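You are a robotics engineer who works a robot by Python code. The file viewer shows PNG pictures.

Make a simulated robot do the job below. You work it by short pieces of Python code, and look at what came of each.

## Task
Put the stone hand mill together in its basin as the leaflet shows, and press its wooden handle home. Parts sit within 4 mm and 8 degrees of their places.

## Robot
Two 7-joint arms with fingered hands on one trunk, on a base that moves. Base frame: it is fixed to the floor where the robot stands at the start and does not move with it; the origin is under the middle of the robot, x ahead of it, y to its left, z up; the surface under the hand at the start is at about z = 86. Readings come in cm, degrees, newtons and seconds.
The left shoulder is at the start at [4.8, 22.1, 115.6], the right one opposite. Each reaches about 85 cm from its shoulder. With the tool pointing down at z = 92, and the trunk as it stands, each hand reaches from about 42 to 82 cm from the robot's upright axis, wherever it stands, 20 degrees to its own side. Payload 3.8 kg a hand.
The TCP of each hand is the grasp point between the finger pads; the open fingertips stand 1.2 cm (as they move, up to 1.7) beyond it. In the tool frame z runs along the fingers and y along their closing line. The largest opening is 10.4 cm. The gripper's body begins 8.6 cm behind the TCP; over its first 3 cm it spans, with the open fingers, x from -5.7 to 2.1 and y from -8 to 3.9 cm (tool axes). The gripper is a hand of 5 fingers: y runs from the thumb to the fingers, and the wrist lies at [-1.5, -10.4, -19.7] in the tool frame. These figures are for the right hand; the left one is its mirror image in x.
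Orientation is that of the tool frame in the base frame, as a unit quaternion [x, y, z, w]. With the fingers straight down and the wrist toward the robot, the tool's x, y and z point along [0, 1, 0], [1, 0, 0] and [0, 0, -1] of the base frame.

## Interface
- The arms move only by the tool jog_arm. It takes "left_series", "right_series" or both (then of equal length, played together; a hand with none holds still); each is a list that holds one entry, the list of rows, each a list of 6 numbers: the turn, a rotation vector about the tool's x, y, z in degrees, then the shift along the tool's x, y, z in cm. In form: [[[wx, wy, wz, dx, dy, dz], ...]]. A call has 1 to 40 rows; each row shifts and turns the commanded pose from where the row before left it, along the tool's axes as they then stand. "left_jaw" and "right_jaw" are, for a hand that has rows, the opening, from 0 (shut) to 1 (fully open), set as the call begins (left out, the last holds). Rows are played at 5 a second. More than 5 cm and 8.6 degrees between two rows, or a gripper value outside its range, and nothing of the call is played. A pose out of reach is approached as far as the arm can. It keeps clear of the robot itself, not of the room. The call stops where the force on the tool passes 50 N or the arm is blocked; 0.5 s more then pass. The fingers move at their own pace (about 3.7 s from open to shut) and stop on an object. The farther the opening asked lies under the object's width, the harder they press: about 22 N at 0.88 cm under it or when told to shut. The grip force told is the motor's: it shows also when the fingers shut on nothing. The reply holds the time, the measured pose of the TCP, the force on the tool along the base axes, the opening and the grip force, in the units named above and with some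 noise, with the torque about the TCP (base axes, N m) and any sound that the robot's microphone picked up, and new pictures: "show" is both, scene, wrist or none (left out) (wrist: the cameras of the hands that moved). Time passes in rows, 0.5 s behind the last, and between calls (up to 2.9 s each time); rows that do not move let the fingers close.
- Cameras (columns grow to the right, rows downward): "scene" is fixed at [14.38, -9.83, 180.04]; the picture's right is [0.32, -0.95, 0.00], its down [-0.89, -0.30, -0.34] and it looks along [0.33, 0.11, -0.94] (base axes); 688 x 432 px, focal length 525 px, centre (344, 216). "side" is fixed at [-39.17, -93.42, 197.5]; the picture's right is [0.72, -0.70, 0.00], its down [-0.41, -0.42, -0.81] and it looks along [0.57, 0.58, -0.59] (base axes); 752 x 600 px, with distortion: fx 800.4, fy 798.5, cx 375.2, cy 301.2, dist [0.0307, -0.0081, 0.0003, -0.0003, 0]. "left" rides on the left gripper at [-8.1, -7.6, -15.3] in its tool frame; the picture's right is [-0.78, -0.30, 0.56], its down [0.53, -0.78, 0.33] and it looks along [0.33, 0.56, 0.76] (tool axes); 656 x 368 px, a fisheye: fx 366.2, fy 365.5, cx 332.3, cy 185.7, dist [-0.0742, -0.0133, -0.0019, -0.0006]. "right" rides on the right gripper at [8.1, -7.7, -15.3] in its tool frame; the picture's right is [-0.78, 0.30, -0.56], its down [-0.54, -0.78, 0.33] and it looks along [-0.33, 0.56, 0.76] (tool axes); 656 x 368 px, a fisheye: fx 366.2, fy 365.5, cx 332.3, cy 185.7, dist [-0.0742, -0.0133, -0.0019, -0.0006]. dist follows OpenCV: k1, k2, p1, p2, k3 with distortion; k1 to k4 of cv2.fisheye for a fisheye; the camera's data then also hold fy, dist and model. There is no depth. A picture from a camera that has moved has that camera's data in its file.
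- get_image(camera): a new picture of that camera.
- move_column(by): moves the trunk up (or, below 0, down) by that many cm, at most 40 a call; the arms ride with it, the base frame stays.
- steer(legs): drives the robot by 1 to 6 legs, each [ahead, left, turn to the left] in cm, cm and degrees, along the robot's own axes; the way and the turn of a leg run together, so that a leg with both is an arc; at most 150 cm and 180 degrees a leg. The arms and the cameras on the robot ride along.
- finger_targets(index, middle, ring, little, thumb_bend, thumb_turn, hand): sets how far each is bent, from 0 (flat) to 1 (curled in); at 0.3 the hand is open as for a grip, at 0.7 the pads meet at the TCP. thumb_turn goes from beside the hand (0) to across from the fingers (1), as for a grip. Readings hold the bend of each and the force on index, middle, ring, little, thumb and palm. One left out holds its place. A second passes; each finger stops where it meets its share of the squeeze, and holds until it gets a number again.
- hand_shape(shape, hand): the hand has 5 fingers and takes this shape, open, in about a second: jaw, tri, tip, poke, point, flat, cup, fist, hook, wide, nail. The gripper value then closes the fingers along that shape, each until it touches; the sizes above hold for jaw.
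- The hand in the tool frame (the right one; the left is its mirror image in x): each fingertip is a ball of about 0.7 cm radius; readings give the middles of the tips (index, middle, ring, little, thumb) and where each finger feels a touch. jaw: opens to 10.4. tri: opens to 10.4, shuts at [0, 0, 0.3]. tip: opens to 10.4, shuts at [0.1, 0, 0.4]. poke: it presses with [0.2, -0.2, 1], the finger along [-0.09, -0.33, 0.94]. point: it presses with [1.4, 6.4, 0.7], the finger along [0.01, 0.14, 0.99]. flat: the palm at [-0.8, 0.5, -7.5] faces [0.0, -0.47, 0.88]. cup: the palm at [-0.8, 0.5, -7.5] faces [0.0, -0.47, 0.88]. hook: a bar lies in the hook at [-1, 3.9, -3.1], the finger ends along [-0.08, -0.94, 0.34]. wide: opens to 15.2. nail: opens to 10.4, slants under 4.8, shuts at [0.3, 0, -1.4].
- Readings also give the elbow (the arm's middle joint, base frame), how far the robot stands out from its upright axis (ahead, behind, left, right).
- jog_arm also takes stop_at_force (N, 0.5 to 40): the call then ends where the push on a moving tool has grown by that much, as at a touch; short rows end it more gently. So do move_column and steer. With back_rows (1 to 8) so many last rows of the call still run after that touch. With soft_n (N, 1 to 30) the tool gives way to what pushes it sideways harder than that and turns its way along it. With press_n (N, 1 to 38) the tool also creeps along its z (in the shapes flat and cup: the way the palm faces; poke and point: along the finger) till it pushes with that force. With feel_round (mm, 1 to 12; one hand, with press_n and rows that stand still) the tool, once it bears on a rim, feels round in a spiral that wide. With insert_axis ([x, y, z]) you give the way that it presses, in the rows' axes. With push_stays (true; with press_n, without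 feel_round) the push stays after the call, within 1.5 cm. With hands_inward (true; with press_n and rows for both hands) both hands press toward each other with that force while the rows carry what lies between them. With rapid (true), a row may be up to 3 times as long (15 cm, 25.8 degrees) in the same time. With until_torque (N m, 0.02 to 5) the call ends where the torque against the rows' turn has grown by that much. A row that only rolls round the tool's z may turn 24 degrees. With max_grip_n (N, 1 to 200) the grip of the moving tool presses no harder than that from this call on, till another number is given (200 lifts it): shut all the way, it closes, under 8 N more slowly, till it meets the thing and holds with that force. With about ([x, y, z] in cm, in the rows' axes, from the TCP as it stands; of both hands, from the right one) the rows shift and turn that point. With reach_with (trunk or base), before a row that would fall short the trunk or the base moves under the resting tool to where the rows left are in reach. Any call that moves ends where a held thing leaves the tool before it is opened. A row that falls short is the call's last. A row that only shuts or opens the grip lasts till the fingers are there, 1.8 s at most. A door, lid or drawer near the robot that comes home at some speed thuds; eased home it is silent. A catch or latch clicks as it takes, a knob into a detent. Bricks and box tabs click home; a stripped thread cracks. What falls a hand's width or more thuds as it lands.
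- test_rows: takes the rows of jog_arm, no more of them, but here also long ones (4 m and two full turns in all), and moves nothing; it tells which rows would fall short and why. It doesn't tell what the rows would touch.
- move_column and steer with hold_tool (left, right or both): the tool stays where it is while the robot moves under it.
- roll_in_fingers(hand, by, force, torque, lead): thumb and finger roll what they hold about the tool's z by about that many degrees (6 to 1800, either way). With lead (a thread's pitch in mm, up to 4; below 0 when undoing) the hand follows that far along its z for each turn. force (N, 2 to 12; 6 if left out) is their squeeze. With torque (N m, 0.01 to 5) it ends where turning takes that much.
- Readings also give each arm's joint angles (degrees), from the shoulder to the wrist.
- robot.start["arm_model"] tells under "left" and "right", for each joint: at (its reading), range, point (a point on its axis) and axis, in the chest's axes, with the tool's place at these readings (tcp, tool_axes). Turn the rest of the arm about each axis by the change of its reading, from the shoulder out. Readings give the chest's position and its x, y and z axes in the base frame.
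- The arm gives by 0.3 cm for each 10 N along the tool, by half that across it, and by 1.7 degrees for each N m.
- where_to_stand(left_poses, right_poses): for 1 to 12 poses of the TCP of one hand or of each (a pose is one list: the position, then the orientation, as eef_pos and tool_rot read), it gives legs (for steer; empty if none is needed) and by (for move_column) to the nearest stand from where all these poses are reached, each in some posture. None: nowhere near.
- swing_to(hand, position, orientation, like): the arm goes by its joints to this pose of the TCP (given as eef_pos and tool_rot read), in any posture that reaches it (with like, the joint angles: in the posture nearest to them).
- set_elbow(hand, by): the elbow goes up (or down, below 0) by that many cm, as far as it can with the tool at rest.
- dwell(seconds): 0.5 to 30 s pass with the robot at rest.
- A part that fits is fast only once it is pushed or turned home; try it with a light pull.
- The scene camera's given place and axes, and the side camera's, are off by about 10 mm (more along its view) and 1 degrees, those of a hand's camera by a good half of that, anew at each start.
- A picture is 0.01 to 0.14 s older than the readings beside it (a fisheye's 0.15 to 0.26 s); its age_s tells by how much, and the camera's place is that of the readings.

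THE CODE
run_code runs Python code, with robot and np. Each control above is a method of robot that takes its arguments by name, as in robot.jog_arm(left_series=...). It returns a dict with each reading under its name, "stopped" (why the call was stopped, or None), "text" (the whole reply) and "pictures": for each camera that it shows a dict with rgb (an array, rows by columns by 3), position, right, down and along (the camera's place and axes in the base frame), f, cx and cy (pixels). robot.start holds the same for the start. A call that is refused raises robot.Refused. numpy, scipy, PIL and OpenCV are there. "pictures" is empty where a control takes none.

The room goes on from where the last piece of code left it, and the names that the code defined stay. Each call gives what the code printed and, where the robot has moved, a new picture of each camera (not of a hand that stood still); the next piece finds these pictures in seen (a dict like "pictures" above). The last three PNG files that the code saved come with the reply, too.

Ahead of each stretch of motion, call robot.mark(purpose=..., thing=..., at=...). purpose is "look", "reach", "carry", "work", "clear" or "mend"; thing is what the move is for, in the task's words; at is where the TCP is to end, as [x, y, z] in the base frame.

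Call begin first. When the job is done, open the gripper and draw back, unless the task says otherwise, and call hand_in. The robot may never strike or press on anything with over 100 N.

Request:
begin()

```text
The code runs in /workdir/runs/start0.
clock: 0.0
left_eef_pos: [47.52, 27.34, 114.33]
left_tool_rot: [0.707, 0.707, -0.001, 0.0]
left_ft_force: [0.1, 0.4, -0.3]
left_wrist_torque: [-0.01, -0.01, -0.01]
left_width: 10.38
left_grip_force: 0.0
left_shape: jaw
left_bend: [0.3, 0.3, 0.3, 0.3, 0.3, 0.97]
left_finger forces: [0.0, 0.1, 0.0, 0.1, 0.1, 0.0]
left_fingertips: [[-0.58, 5.72, 0.31], [1.14, 5.86, 0.4], [2.87, 5.95, 0.01], [4.29, 5.71, -1.9], [0.02, -5.87, 0.19]]
left_joint angles: [67.5, 50.3, -17.6, 116.6, 60.2, -113.9, 34.4]
left_elbow: [22.8, 43.92, 108.24]
right_eef_pos: [56.97, -20.51, 116.3]
right_tool_rot: [0.707, 0.707, 0.0, -0.001]
right_ft_force: [0.7, -0.2, -0.4]
right_wrist_torque: [-0.02, -0.01, 0.0]
right_width: 10.35
right_grip_force: 0.0
right_shape: jaw
right_bend: [0.3, 0.3, 0.3, 0.3, 0.3, 0.97]
right_finger forces: [0.1, 0.0, 0.0, 0.0, 0.1, 0.0]
right_fingertips: [[0.6, 5.85, 0.31], [-1.07, 5.85, 0.39], [-2.71, 5.84, -0.01], [-4.31, 5.75, -1.89], [0.08, -5.93, 0.26]]
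right_joint angles: [93.1, 42.3, -49.0, 94.4, -118.9, 101.1, -141.7]
right_elbow: [27.87, -40.17, 115.92]
trunk travel left (down, up): [-23.4, 22.3]
robot x, y, heading: [0.26, -0.15, -0.4]
stands out: [64.7, 31.8, 52.0, 48.1]
chest position: [0.88, -0.01, 116.19]
chest axes: [[0.9914, 0.0, -0.1309], [0.0, 1.0, 0.0], [0.1309, 0.0, 0.9914]]
at 0 s; pictures: scene, right, left, side
```

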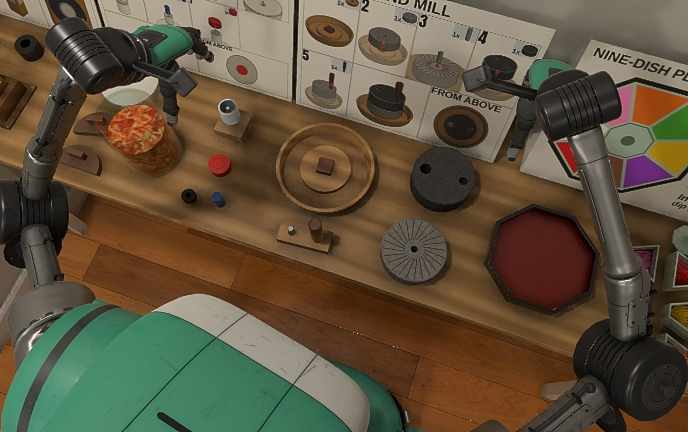

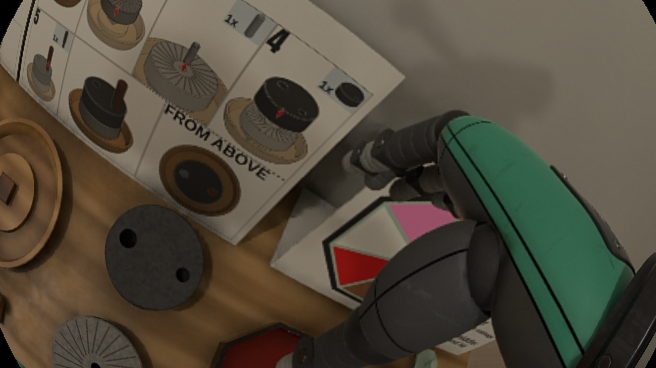

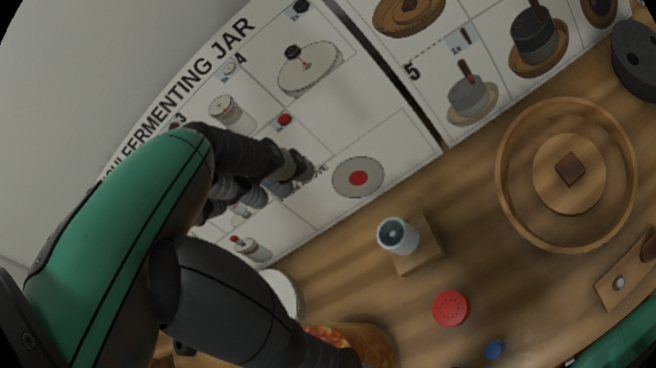

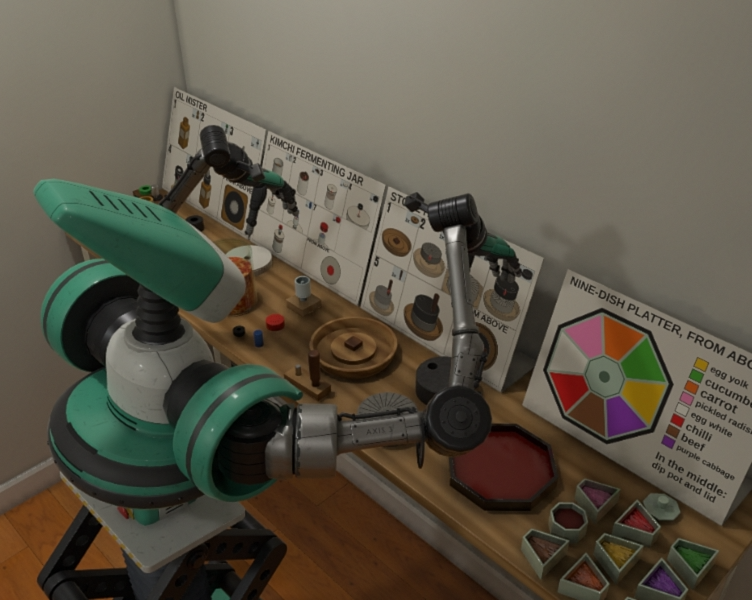

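```python
from PIL import Image
import cv2
print(robot.start.keys())
P=robot.start['pictures']
for k,v in P.items():
    print(k,{a:(b if a!='rgb' else b.shape) for a,b in v.items()})
def crop(pic,box,s,name):
    im=Image.fromarray(pic['rgb']).crop(box)
    im=im.resize((im.width*s,im.height*s),Image.LANCZOS); im.save(name)
crop(P['scene'],(290,0,560,170),5,'a.png')
crop(P['scene'],(260,110,500,300),5,'b.png')
crop(P['right'],(0,0,420,368),3,'c.png')
print(robot.start['arm_model'])
```

```text
dict_keys(['stopped', 'text', 'clock', 'left_eef_pos', 'left_tool_rot', 'left_ft_force', 'left_wrist_torque', 'left_width', 'left_grip_force', 'left_shape', 'left_bend', 'left_finger forces', 'left_fingertips', 'left_joint angles', 'left_elbow', 'right_eef_pos', 'right_tool_rot', 'right_ft_force', 'right_wrist_torque', 'right_width', 'right_grip_force', 'right_shape', 'right_bend', 'right_finger forces', 'right_fingertips', 'right_joint angles', 'right_elbow', 'trunk travel left (down, up)', 'robot x, y, heading', 'stands out', 'chest position', 'chest axes', 'pictures', 'arm_model'])
scene {'position': array([ 14.38,  -9.83, 180.04]), 'right': array([ 0.3205, -0.9473,  0.    ]), 'down': array([-0.8896, -0.301 , -0.3434]), 'along': array([ 0.3253,  0.1101, -0.9392]), 'f': 524.7, 'cx': 344.0, 'cy': 216.0, 'age_s': 0.109, 'rgb': (432, 688, 3)}
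right {'position': array([ 49.45, -12.54, 131.62]), 'right': array([ 0.2956, -0.777 ,  0.5559]), 'down': array([-0.7774, -0.5339, -0.3328]), 'along': array([ 0.5553, -0.3337, -0.7618]), 'f': 366.2, 'cx': 332.3, 'cy': 185.7, 'fy': 365.5, 'dist': array([-0.0742, -0.0133, -0.0019, -0.0006]), 'model': 'fisheye', 'age_s': 0.211, 'rgb': (368, 656, 3)}
left {'position': array([ 39.93,  19.21, 129.5 ]), 'right': array([-0.2974, -0.7762, -0.5559]), 'down': array([-0.777 ,  0.5351, -0.3315]), 'along': array([ 0.5549,  0.3334, -0.7623]), 'f': 366.2, 'cx': 332.3, 'cy': 185.7, 'fy': 365.5, 'dist': array([-0.0742, -0.0133, -0.0019, -0.0006]), 'model': 'fisheye', 'age_s': 0.242, 'rgb': (368, 656, 3)}
side {'position': array([-39.17, -93.42, 197.5 ]), 'right': array([ 0.7152, -0.6989,  0.    ]), 'down': array([-0.4107, -0.4203, -0.8091]), 'along': array([ 0.5655,  0.5787, -0.5876]), 'f': 800.4, 'cx': 375.2, 'cy': 301.2, 'fy': 798.5, 'dist': array([ 0.0307, -0.0081,  0.0003, -0.0003,  0.    ]), 'model': 'radial', 'age_s': 0.086, 'rgb': (600, 752, 3)}
{'left': {'at': [67.47, 50.34, -17.57, 116.59, 60.19, -113.85, 34.43], 'range': [[-66.0, 170.0], [-23.0, 147.0], [-147.0, 147.0], [2.0, 144.0], [-164.0, 164.0], [-115.0, 115.0], [-172.0, 172.0]], 'point': [[3.97, 15.21, 0.02], [3.97, 22.11, 0.02], [9.13, 28.85, -2.12], [22.9, 44.02, -4.77], [27.9, 40.37, 4.21], [33.57, 28.84, 22.44], [37.43, 28.84, 18.52]], 'axis': [[0.0, -1.0, 0.0], [0.3828, 0.0, 0.9238], [-0.5896, -0.7698, 0.2443], [0.5624, -0.6085, -0.5599], [-0.2544, 0.517, -0.8173], [-0.4031, -0.8249, -0.3963], [-0.7011, 0.0, 0.7131]], 'slides': [False, False, False, False, False, False, False], 'tcp': [46.51, 27.34, 4.25], 'tool_axes': [[-0.0001, 1.0, -0.0001], [0.9914, 0.0001, 0.1308], [0.1308, -0.0001, -0.9914]]}, 'right': {'at': [93.14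, 42.32, -49.04, 94.38, -118.94, 101.14, -141.7], 'range': [[-66.0, 170.0], [-23.0, 147.0], [-147.0, 147.0], [2.0, 144.0], [-164.0, 164.0], [-115.0, 115.0], [-172.0, 172.0]], 'point': [[3.97, -15.21, 0.02], [3.97, -22.11, 0.02], [10.43, -28.01, 0.38], [26.92, -40.12, 3.23], [33.55, -35.6, 10.61], [42.78, -22.04, 25.72], [46.63, -22.04, 21.8]], 'axis': [[0.0, -1.0, 0.0], [0.055, 0.0, -0.9985], [0.7383, -0.6733, 0.0406], [-0.4823, -0.4847, 0.7297], [0.4138, 0.6081, 0.6775], [-0.4423, 0.7847, -0.4342], [0.7007, 0.0002, -0.7134]], 'slides': [False, False, False, False, False, False, False], 'tcp': [55.7, -20.53, 7.53], 'tool_axes': [[-0.0002, 1.0, 0.0001], [0.9915, 0.0002, 0.1303], [0.1303, 0.0001, -0.9915]]}}
at 0 s; pictures: a.png, b.png, c.png
```

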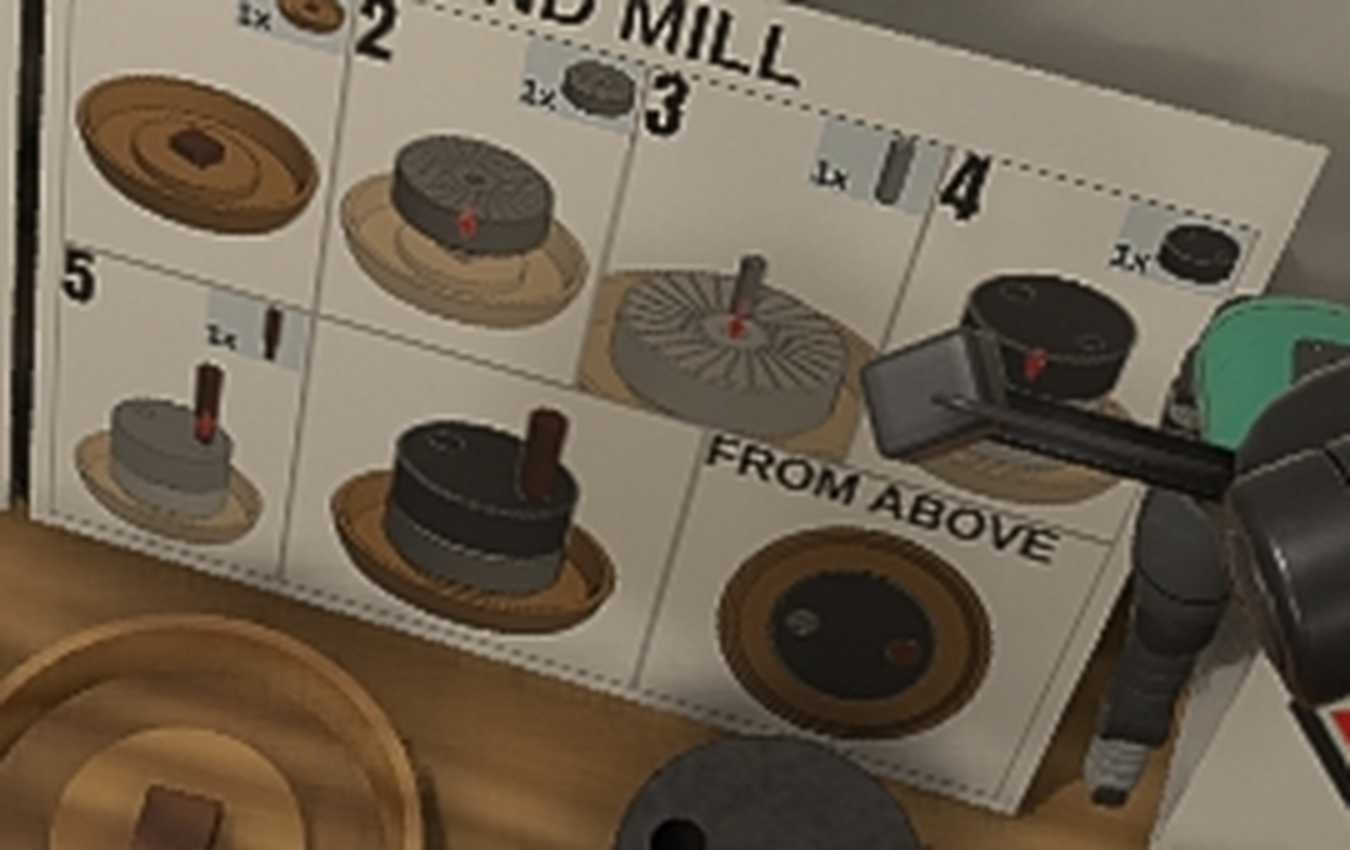

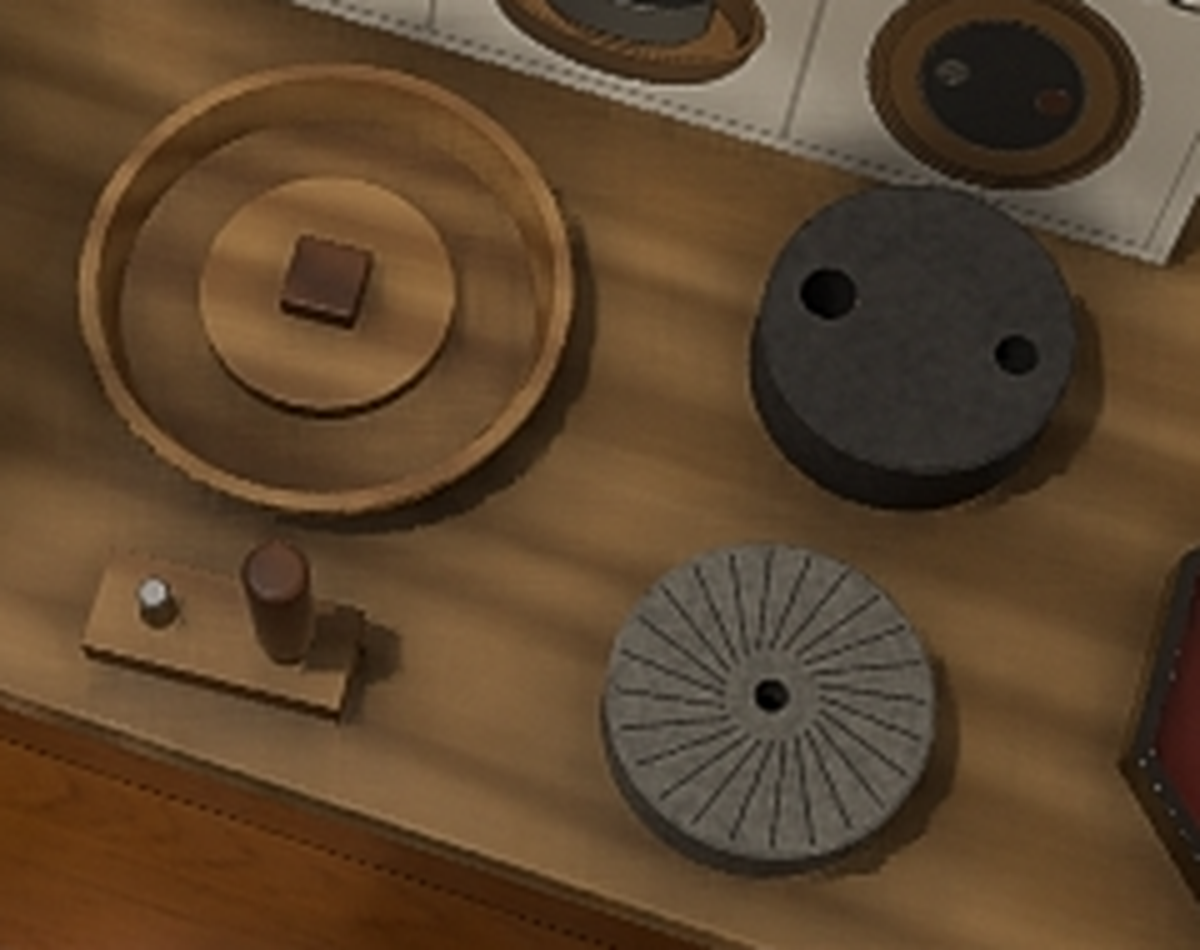

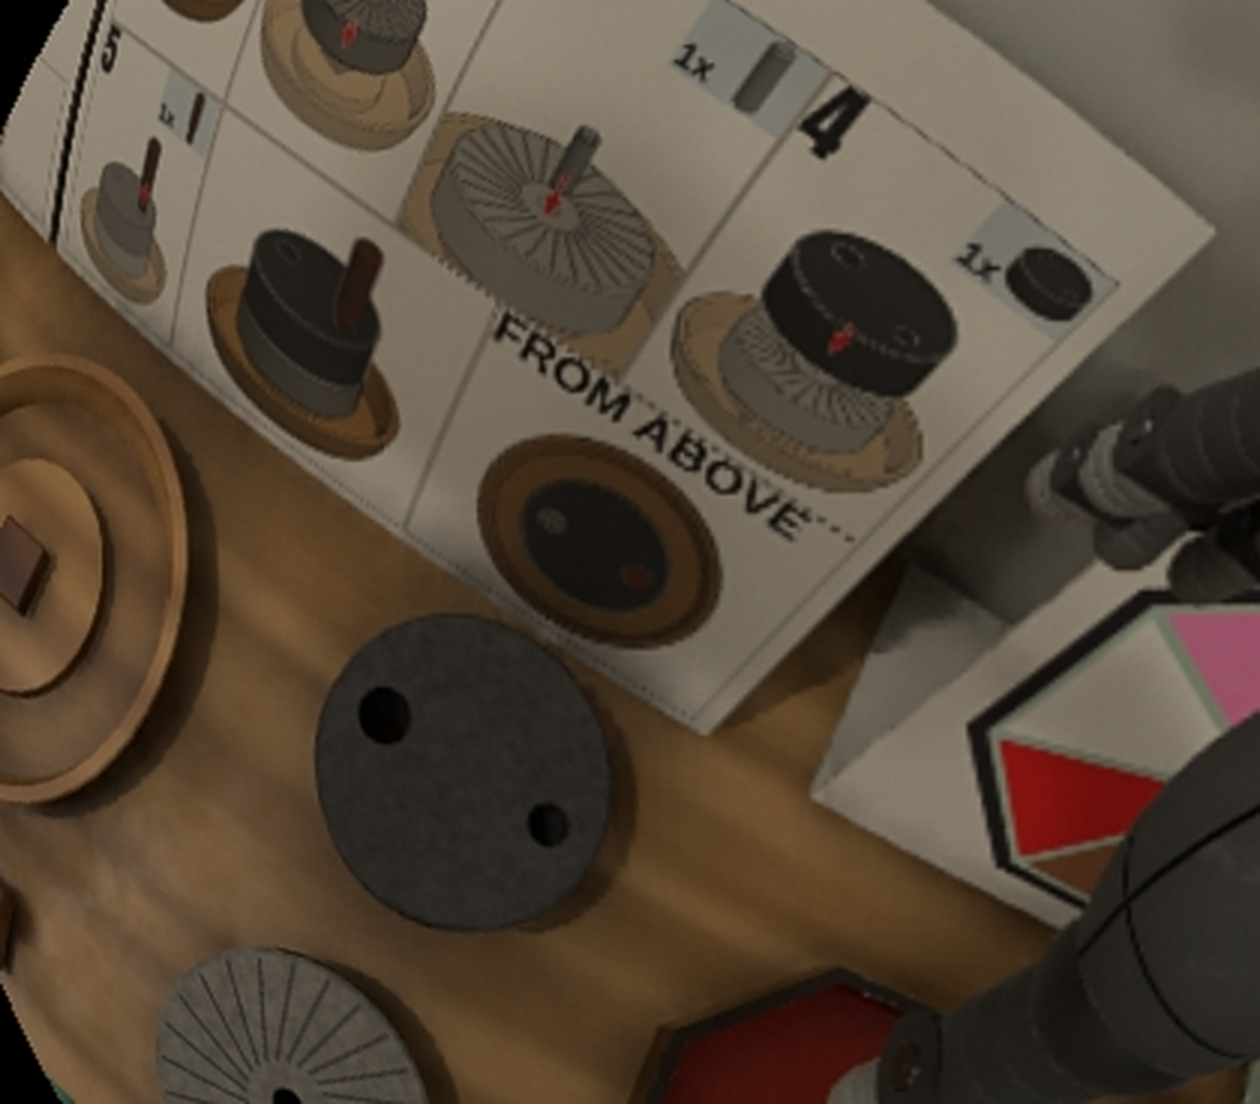

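```python
def grab(cam,n=6):
    acc=None
    for i in range(n):
        r=robot.get_image(camera=cam); p=r['pictures'][cam]
        acc=p['rgb'].astype(float) if acc is None else acc+p['rgb']
    p=dict(p); p['rgb']=np.clip(acc/n+0.5,0,255).astype(np.uint8); return p
S0={c:grab(c) for c in ['scene','side','left','right']}
crop(S0['side'],(270,290,480,440),6,'a.png')
crop(S0['left'],(400,0,656,368),4,'b.png')
crop(S0['side'],(360,180,560,400),5,'c.png')
for k,v in S0.items(): print(k,v['position'],v['along'])
print(robot.get_image(camera='scene')['text'])
```

```text
scene [ 14.38  -9.83 180.04] [ 0.3253  0.1101 -0.9392]
side [-39.17 -93.42 197.5 ] [ 0.5655  0.5787 -0.5876]
left [ 39.93  19.21 129.5 ] [ 0.5549  0.3334 -0.7623]
right [ 49.45 -12.54 131.62] [ 0.5553 -0.3337 -0.7618]
taken
at 0 s; pictures: a.png, b.png, c.png
```

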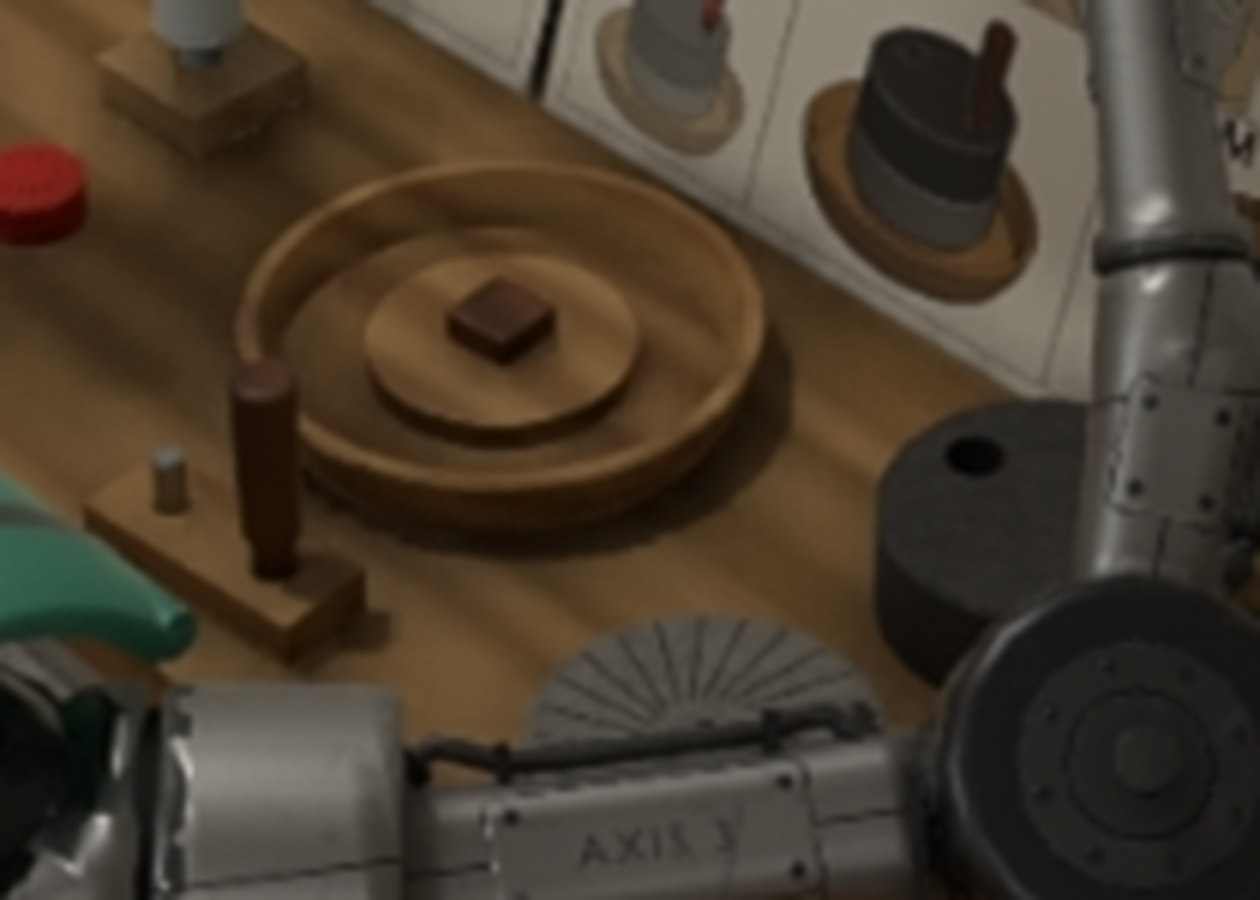

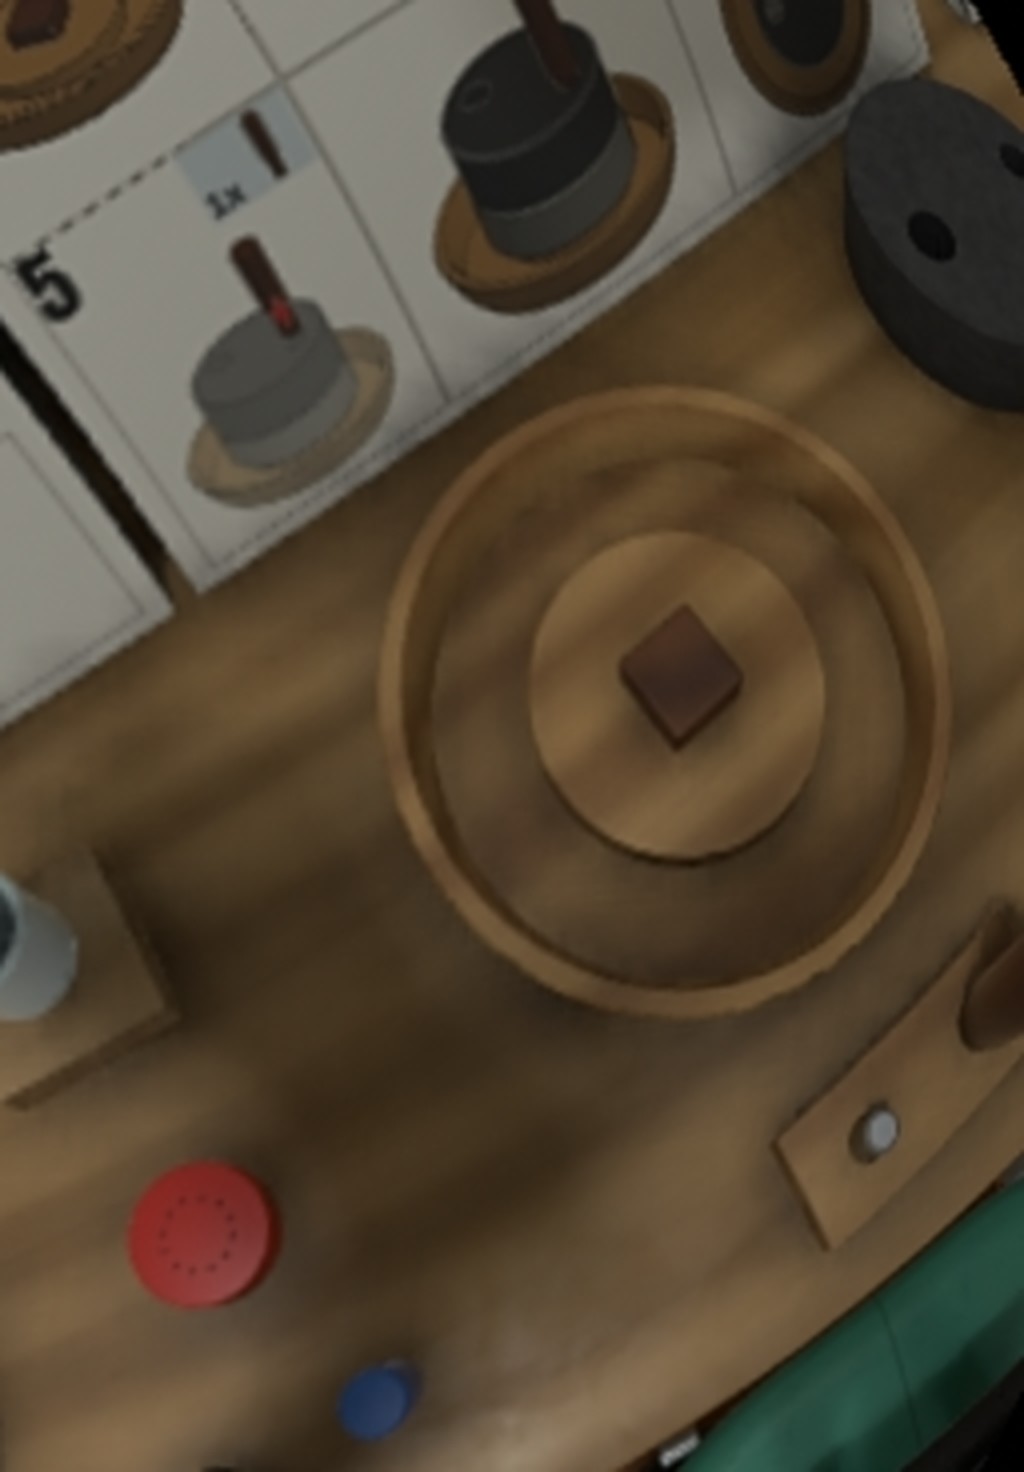

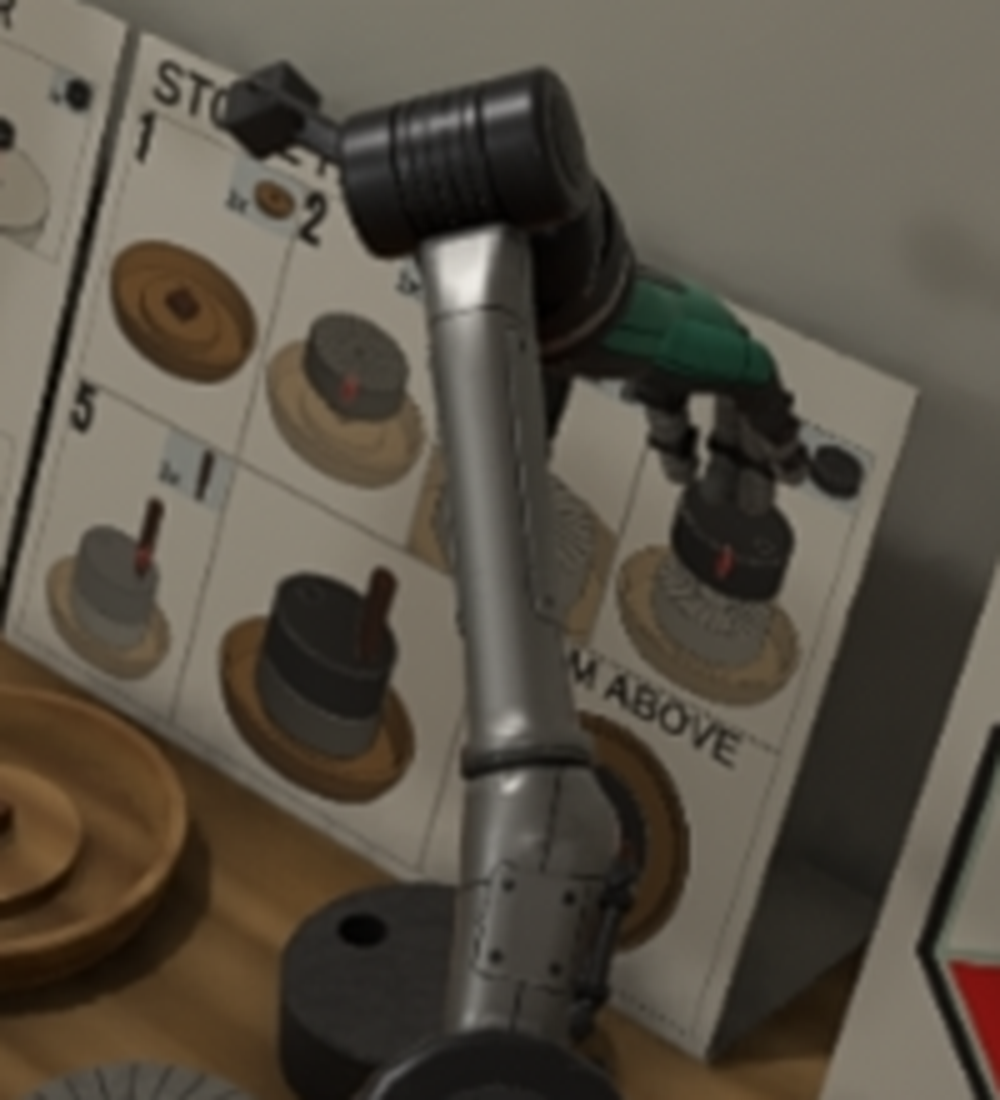

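```python
from scipy.spatial.transform import Rotation as Rot
from scipy.optimize import least_squares
def camR(p): return np.array([p['right'],p['down'],p['along']],float).T
def proj(p,X,R=None,C=None):
    R=camR(p) if R is None else R; C=np.array(p['position']) if C is None else C
    X=np.atleast_2d(X); c=(X-C)@R
    x=c[:,0]/c[:,2]; y=c[:,1]/c[:,2]; m=p.get('model')
    if m=='fisheye':
        r=np.hypot(c[:,0],c[:,1]); th=np.arctan2(r,c[:,2]); k=p['dist']
        td=th*(1+k[0]*th**2+k[1]*th**4+k[2]*th**6+k[3]*th**8)
        x=c[:,0]/np.maximum(r,1e-9)*td; y=c[:,1]/np.maximum(r,1e-9)*td
    elif m=='radial':
        k1,k2,p1,p2,k3=p['dist']; r2=x*x+y*y; g=1+k1*r2+k2*r2**2+k3*r2**3
        x,y=x*g+2*p1*x*y+p2*(r2+2*x*x), y*g+p1*(r2+2*y*y)+2*p2*x*y
    return np.c_[p['f']*x+p['cx'],p.get('fy',p['f'])*y+p['cy']]
def ray(p,uv):
    uv=np.atleast_2d(np.array(uv,float)); x=(uv[:,0]-p['cx'])/p['f']; y=(uv[:,1]-p['cy'])/p.get('fy',p['f']); m=p.get('model')
    if m=='fisheye':
        td=np.hypot(x,y); th=td.copy(); k=p['dist']
        for i in range(30): th=td/(1+k[0]*th**2+k[1]*th**4+k[2]*th**6+k[3]*th**8)
        d=np.c_[x/td*np.sin(th),y/td*np.sin(th),np.cos(th)]
    else:
        if m=='radial':
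            K=np.array([[p['f'],0,p['cx']],[0,p['fy'],p['cy']],[0,0,1]])
            q=cv2.undistortPoints(uv.reshape(-1,1,2),K,np.array(p['dist'])).reshape(-1,2); x,y=q[:,0],q[:,1]
        d=np.c_[x,y,np.ones(len(x))]; d/=np.linalg.norm(d,axis=1)[:,None]
    return d@camR(p).T
def onz(p,uv,z):
    d=ray(p,uv); C=np.array(p['position']); return C+d*((z-C[2])/d[:,2])[:,None]
def tri(obs):
    A=np.zeros((3,3)); b=np.zeros(3)
    for p,uv in obs:
        d=ray(p,uv)[0]; M=np.eye(3)-np.outer(d,d); A+=M; b+=M@np.array(p['position'])
    X=np.linalg.solve(A,b); return X,[np.round(proj(p,X)[0]-uv,1) for p,uv in obs]
np.set_printoptions(precision=2,suppress=True,linewidth=160)
sc=lambda x,y:(260+x/5-.5,110+y/5-.5)
sd=lambda x,y:(270+x/6-.5,290+y/6-.5)
lf=lambda x,y:(400+x/4-.5,y/4-.5)
rt=lambda x,y:(x/3-.5,y/3-.5)
F={'boss':dict(scene=sc(327,275),side=sd(501,311),left=lf(682,668)),
'pin':dict(scene=sc(153,592),side=sd(169,456),left=lf(881,1129)),
'handle':dict(scene=sc(275,569),side=sd(263,378)),
'feed':dict(scene=sc(828,293),side=sd(975,455),left=lf(932,236),right=rt(385,715)),
'hhole':dict(scene=sc(1016,354),right=rt(548,824)),
'lhole':dict(scene=sc(771,694),right=rt(287,1101)),
'holderFL':dict(scene=sc(84,646),side=sd(85,508),left=lf(829,1248)),
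'holderFR':dict(scene=sc(340,710),side=sd(286,632)),
}
for k,v in F.items(): print(k,*tri([(S0[c],uv) for c,uv in v.items()]))
print(onz(S0['scene'],[sc(608,700),sc(935,700),sc(771,543),sc(771,860)],89.5))
print(onz(S0['scene'],[sc(760,330),sc(1075,330),sc(917,185),sc(917,472)],91))
```

```text
boss [53.74  7.86 87.48] [array([-2.3,  7.4]), array([ 2.5, -2.5]), array([-3.8, -4.7])]
pin [38.75  9.37 88.78] [array([-3. ,  9.4]), array([ 0.4, -3.4]), array([ -2.7, -11.1])]
handle [40.74  5.24 93.04] [array([-3.7,  3.5]), array([ 4.2, -1.4])]
feed [ 58.08 -10.65  90.  ] [array([-2.5,  6.9]), array([-0.4, -5.2]), array([-3.2,  0.5]), array([9.1, 2.1])]
hhole [ 56.42 -17.05  95.87] [array([-2.8, -0.4]), array([4.4, 1.9])]
lhole [ 42.42 -12.53  94.08] [array([-2. , -0.7]), array([2.9, 2. ])]
holderFL [36.61 11.71 86.25] [array([-3.6,  9.3]), array([ 0.2, -3.4]), array([ -1.5, -11.8])]
holderFR [38.92  2.47 84.33] [array([-3.5,  3.3]), array([ 4.2, -1.3])]
[[ 41.81  -7.58  89.5 ]
 [ 45.57 -18.7   89.5 ]
 [ 49.45 -11.46  89.5 ]
 [ 38.06 -14.75  89.5 ]]
[[ 56.84  -8.71  91.  ]
 [ 60.59 -19.81  91.  ]
 [ 64.55 -12.68  91.  ]
 [ 53.22 -15.71  91.  ]]
at 0 s; pictures: none, as the robot has not moved
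```

```python
crop(S0['scene'],(100,0,360,230),5,'a.png')
crop(S0['left'],(300,0,656,368),4,'b.png')
crop(S0['side'],(210,200,430,410),6,'c.png')
```

```text
at 0 s; pictures: a.png, b.png, c.png
```

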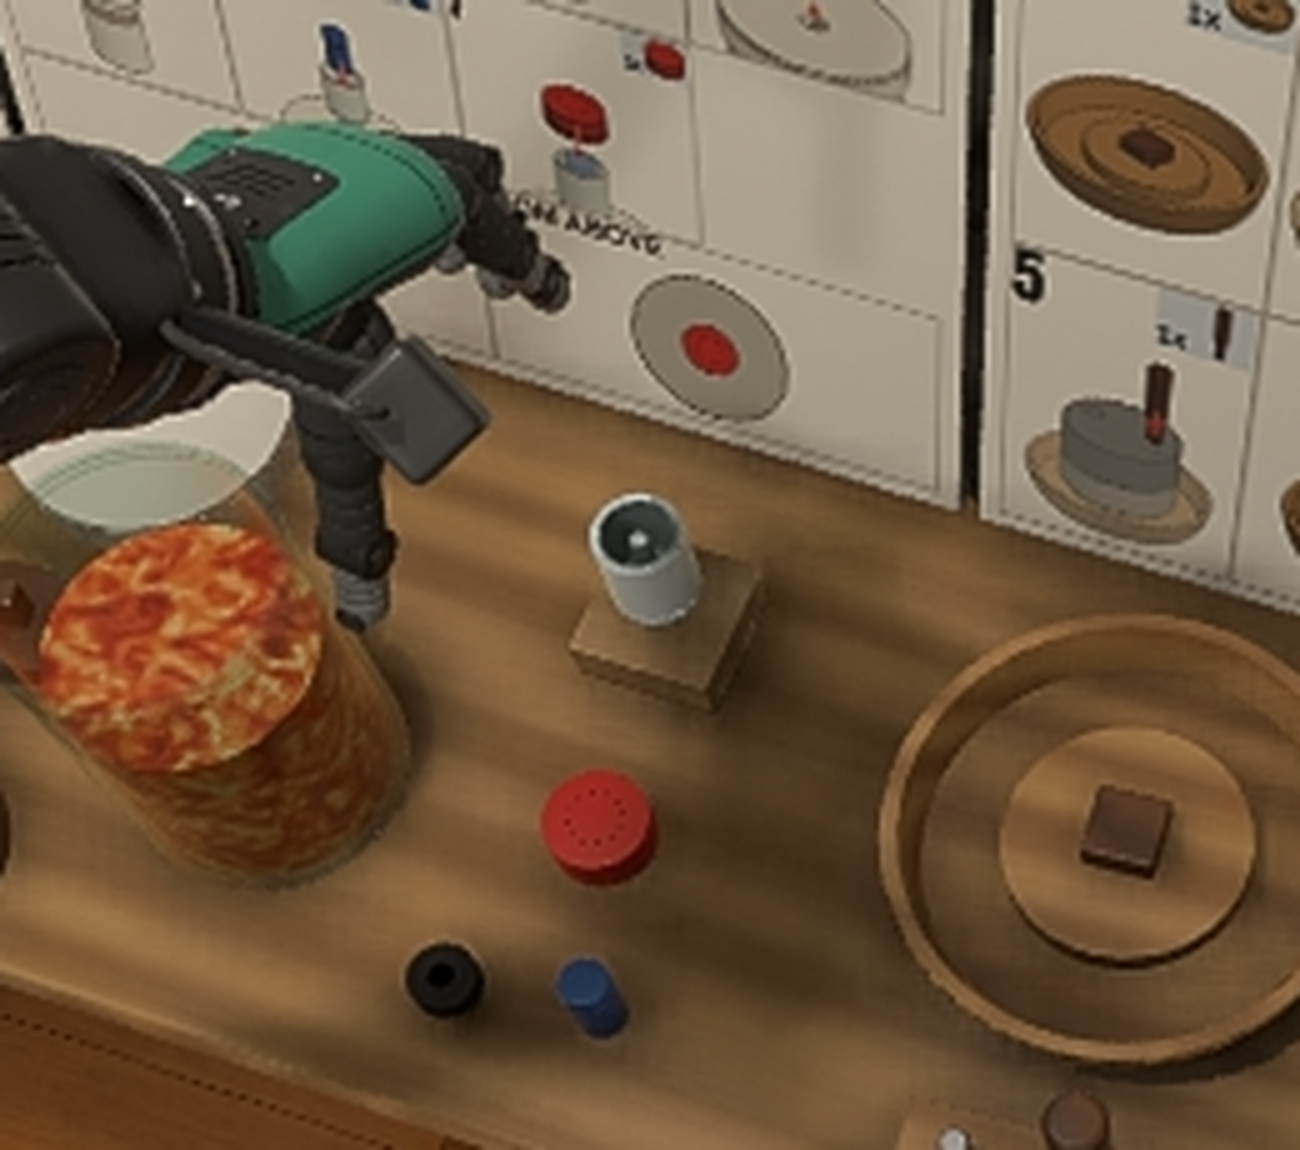

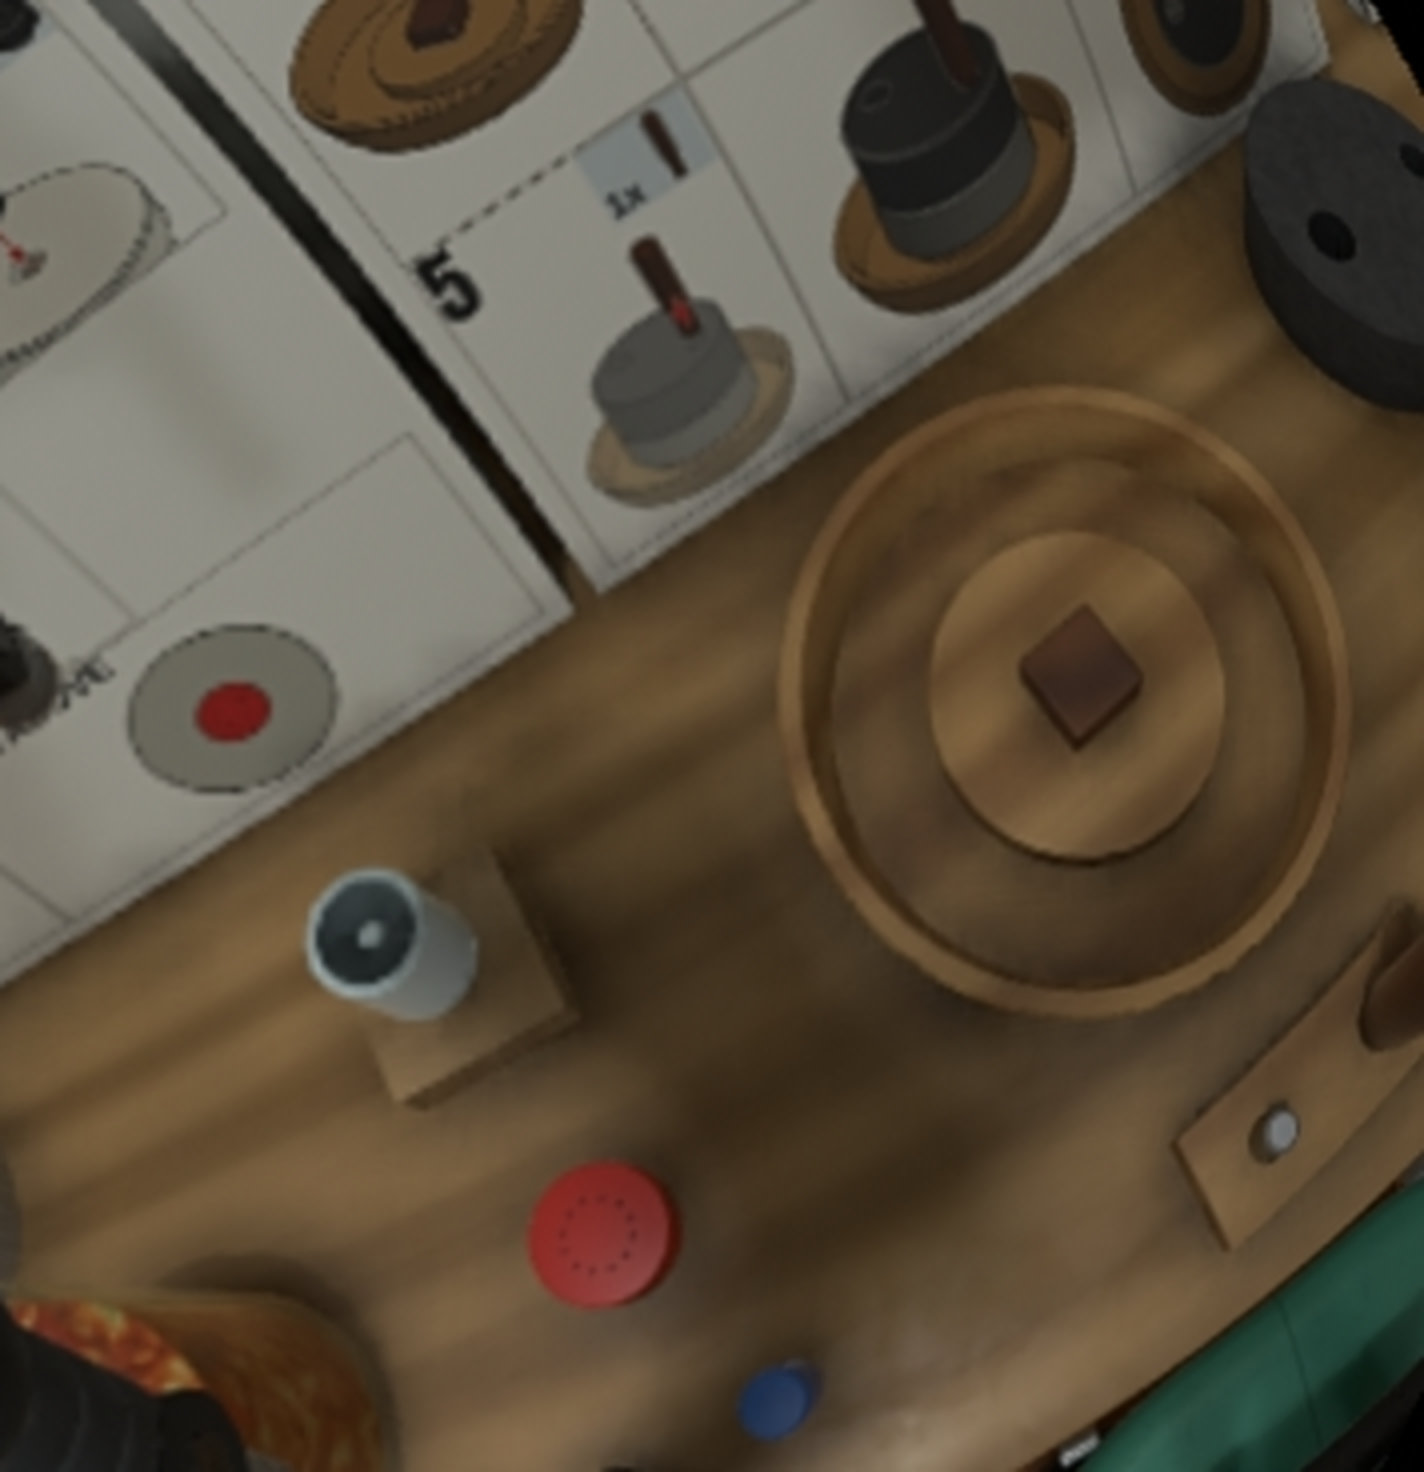

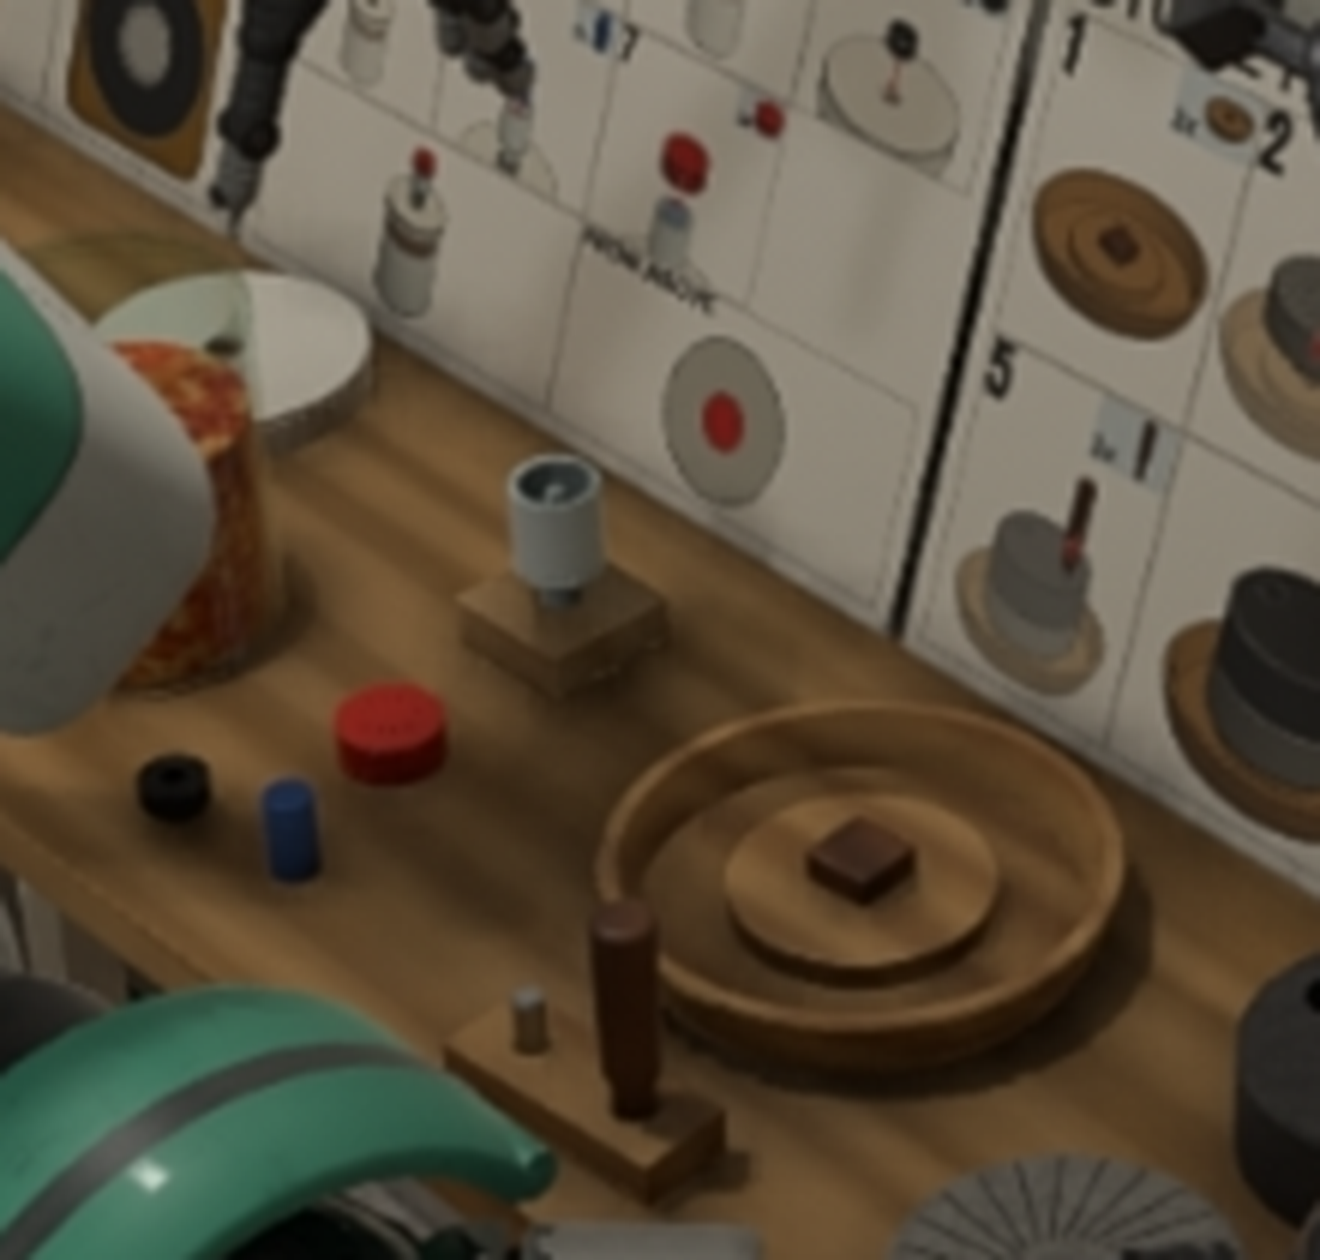

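```python
crop(S0['scene'],(400,20,688,330),4,'a.png')
crop(S0['right'],(0,60,360,368),4,'b.png')
crop(S0['side'],(420,240,720,540),4,'c.png')
```

```text
at 0 s; pictures: a.png, b.png, c.png
```

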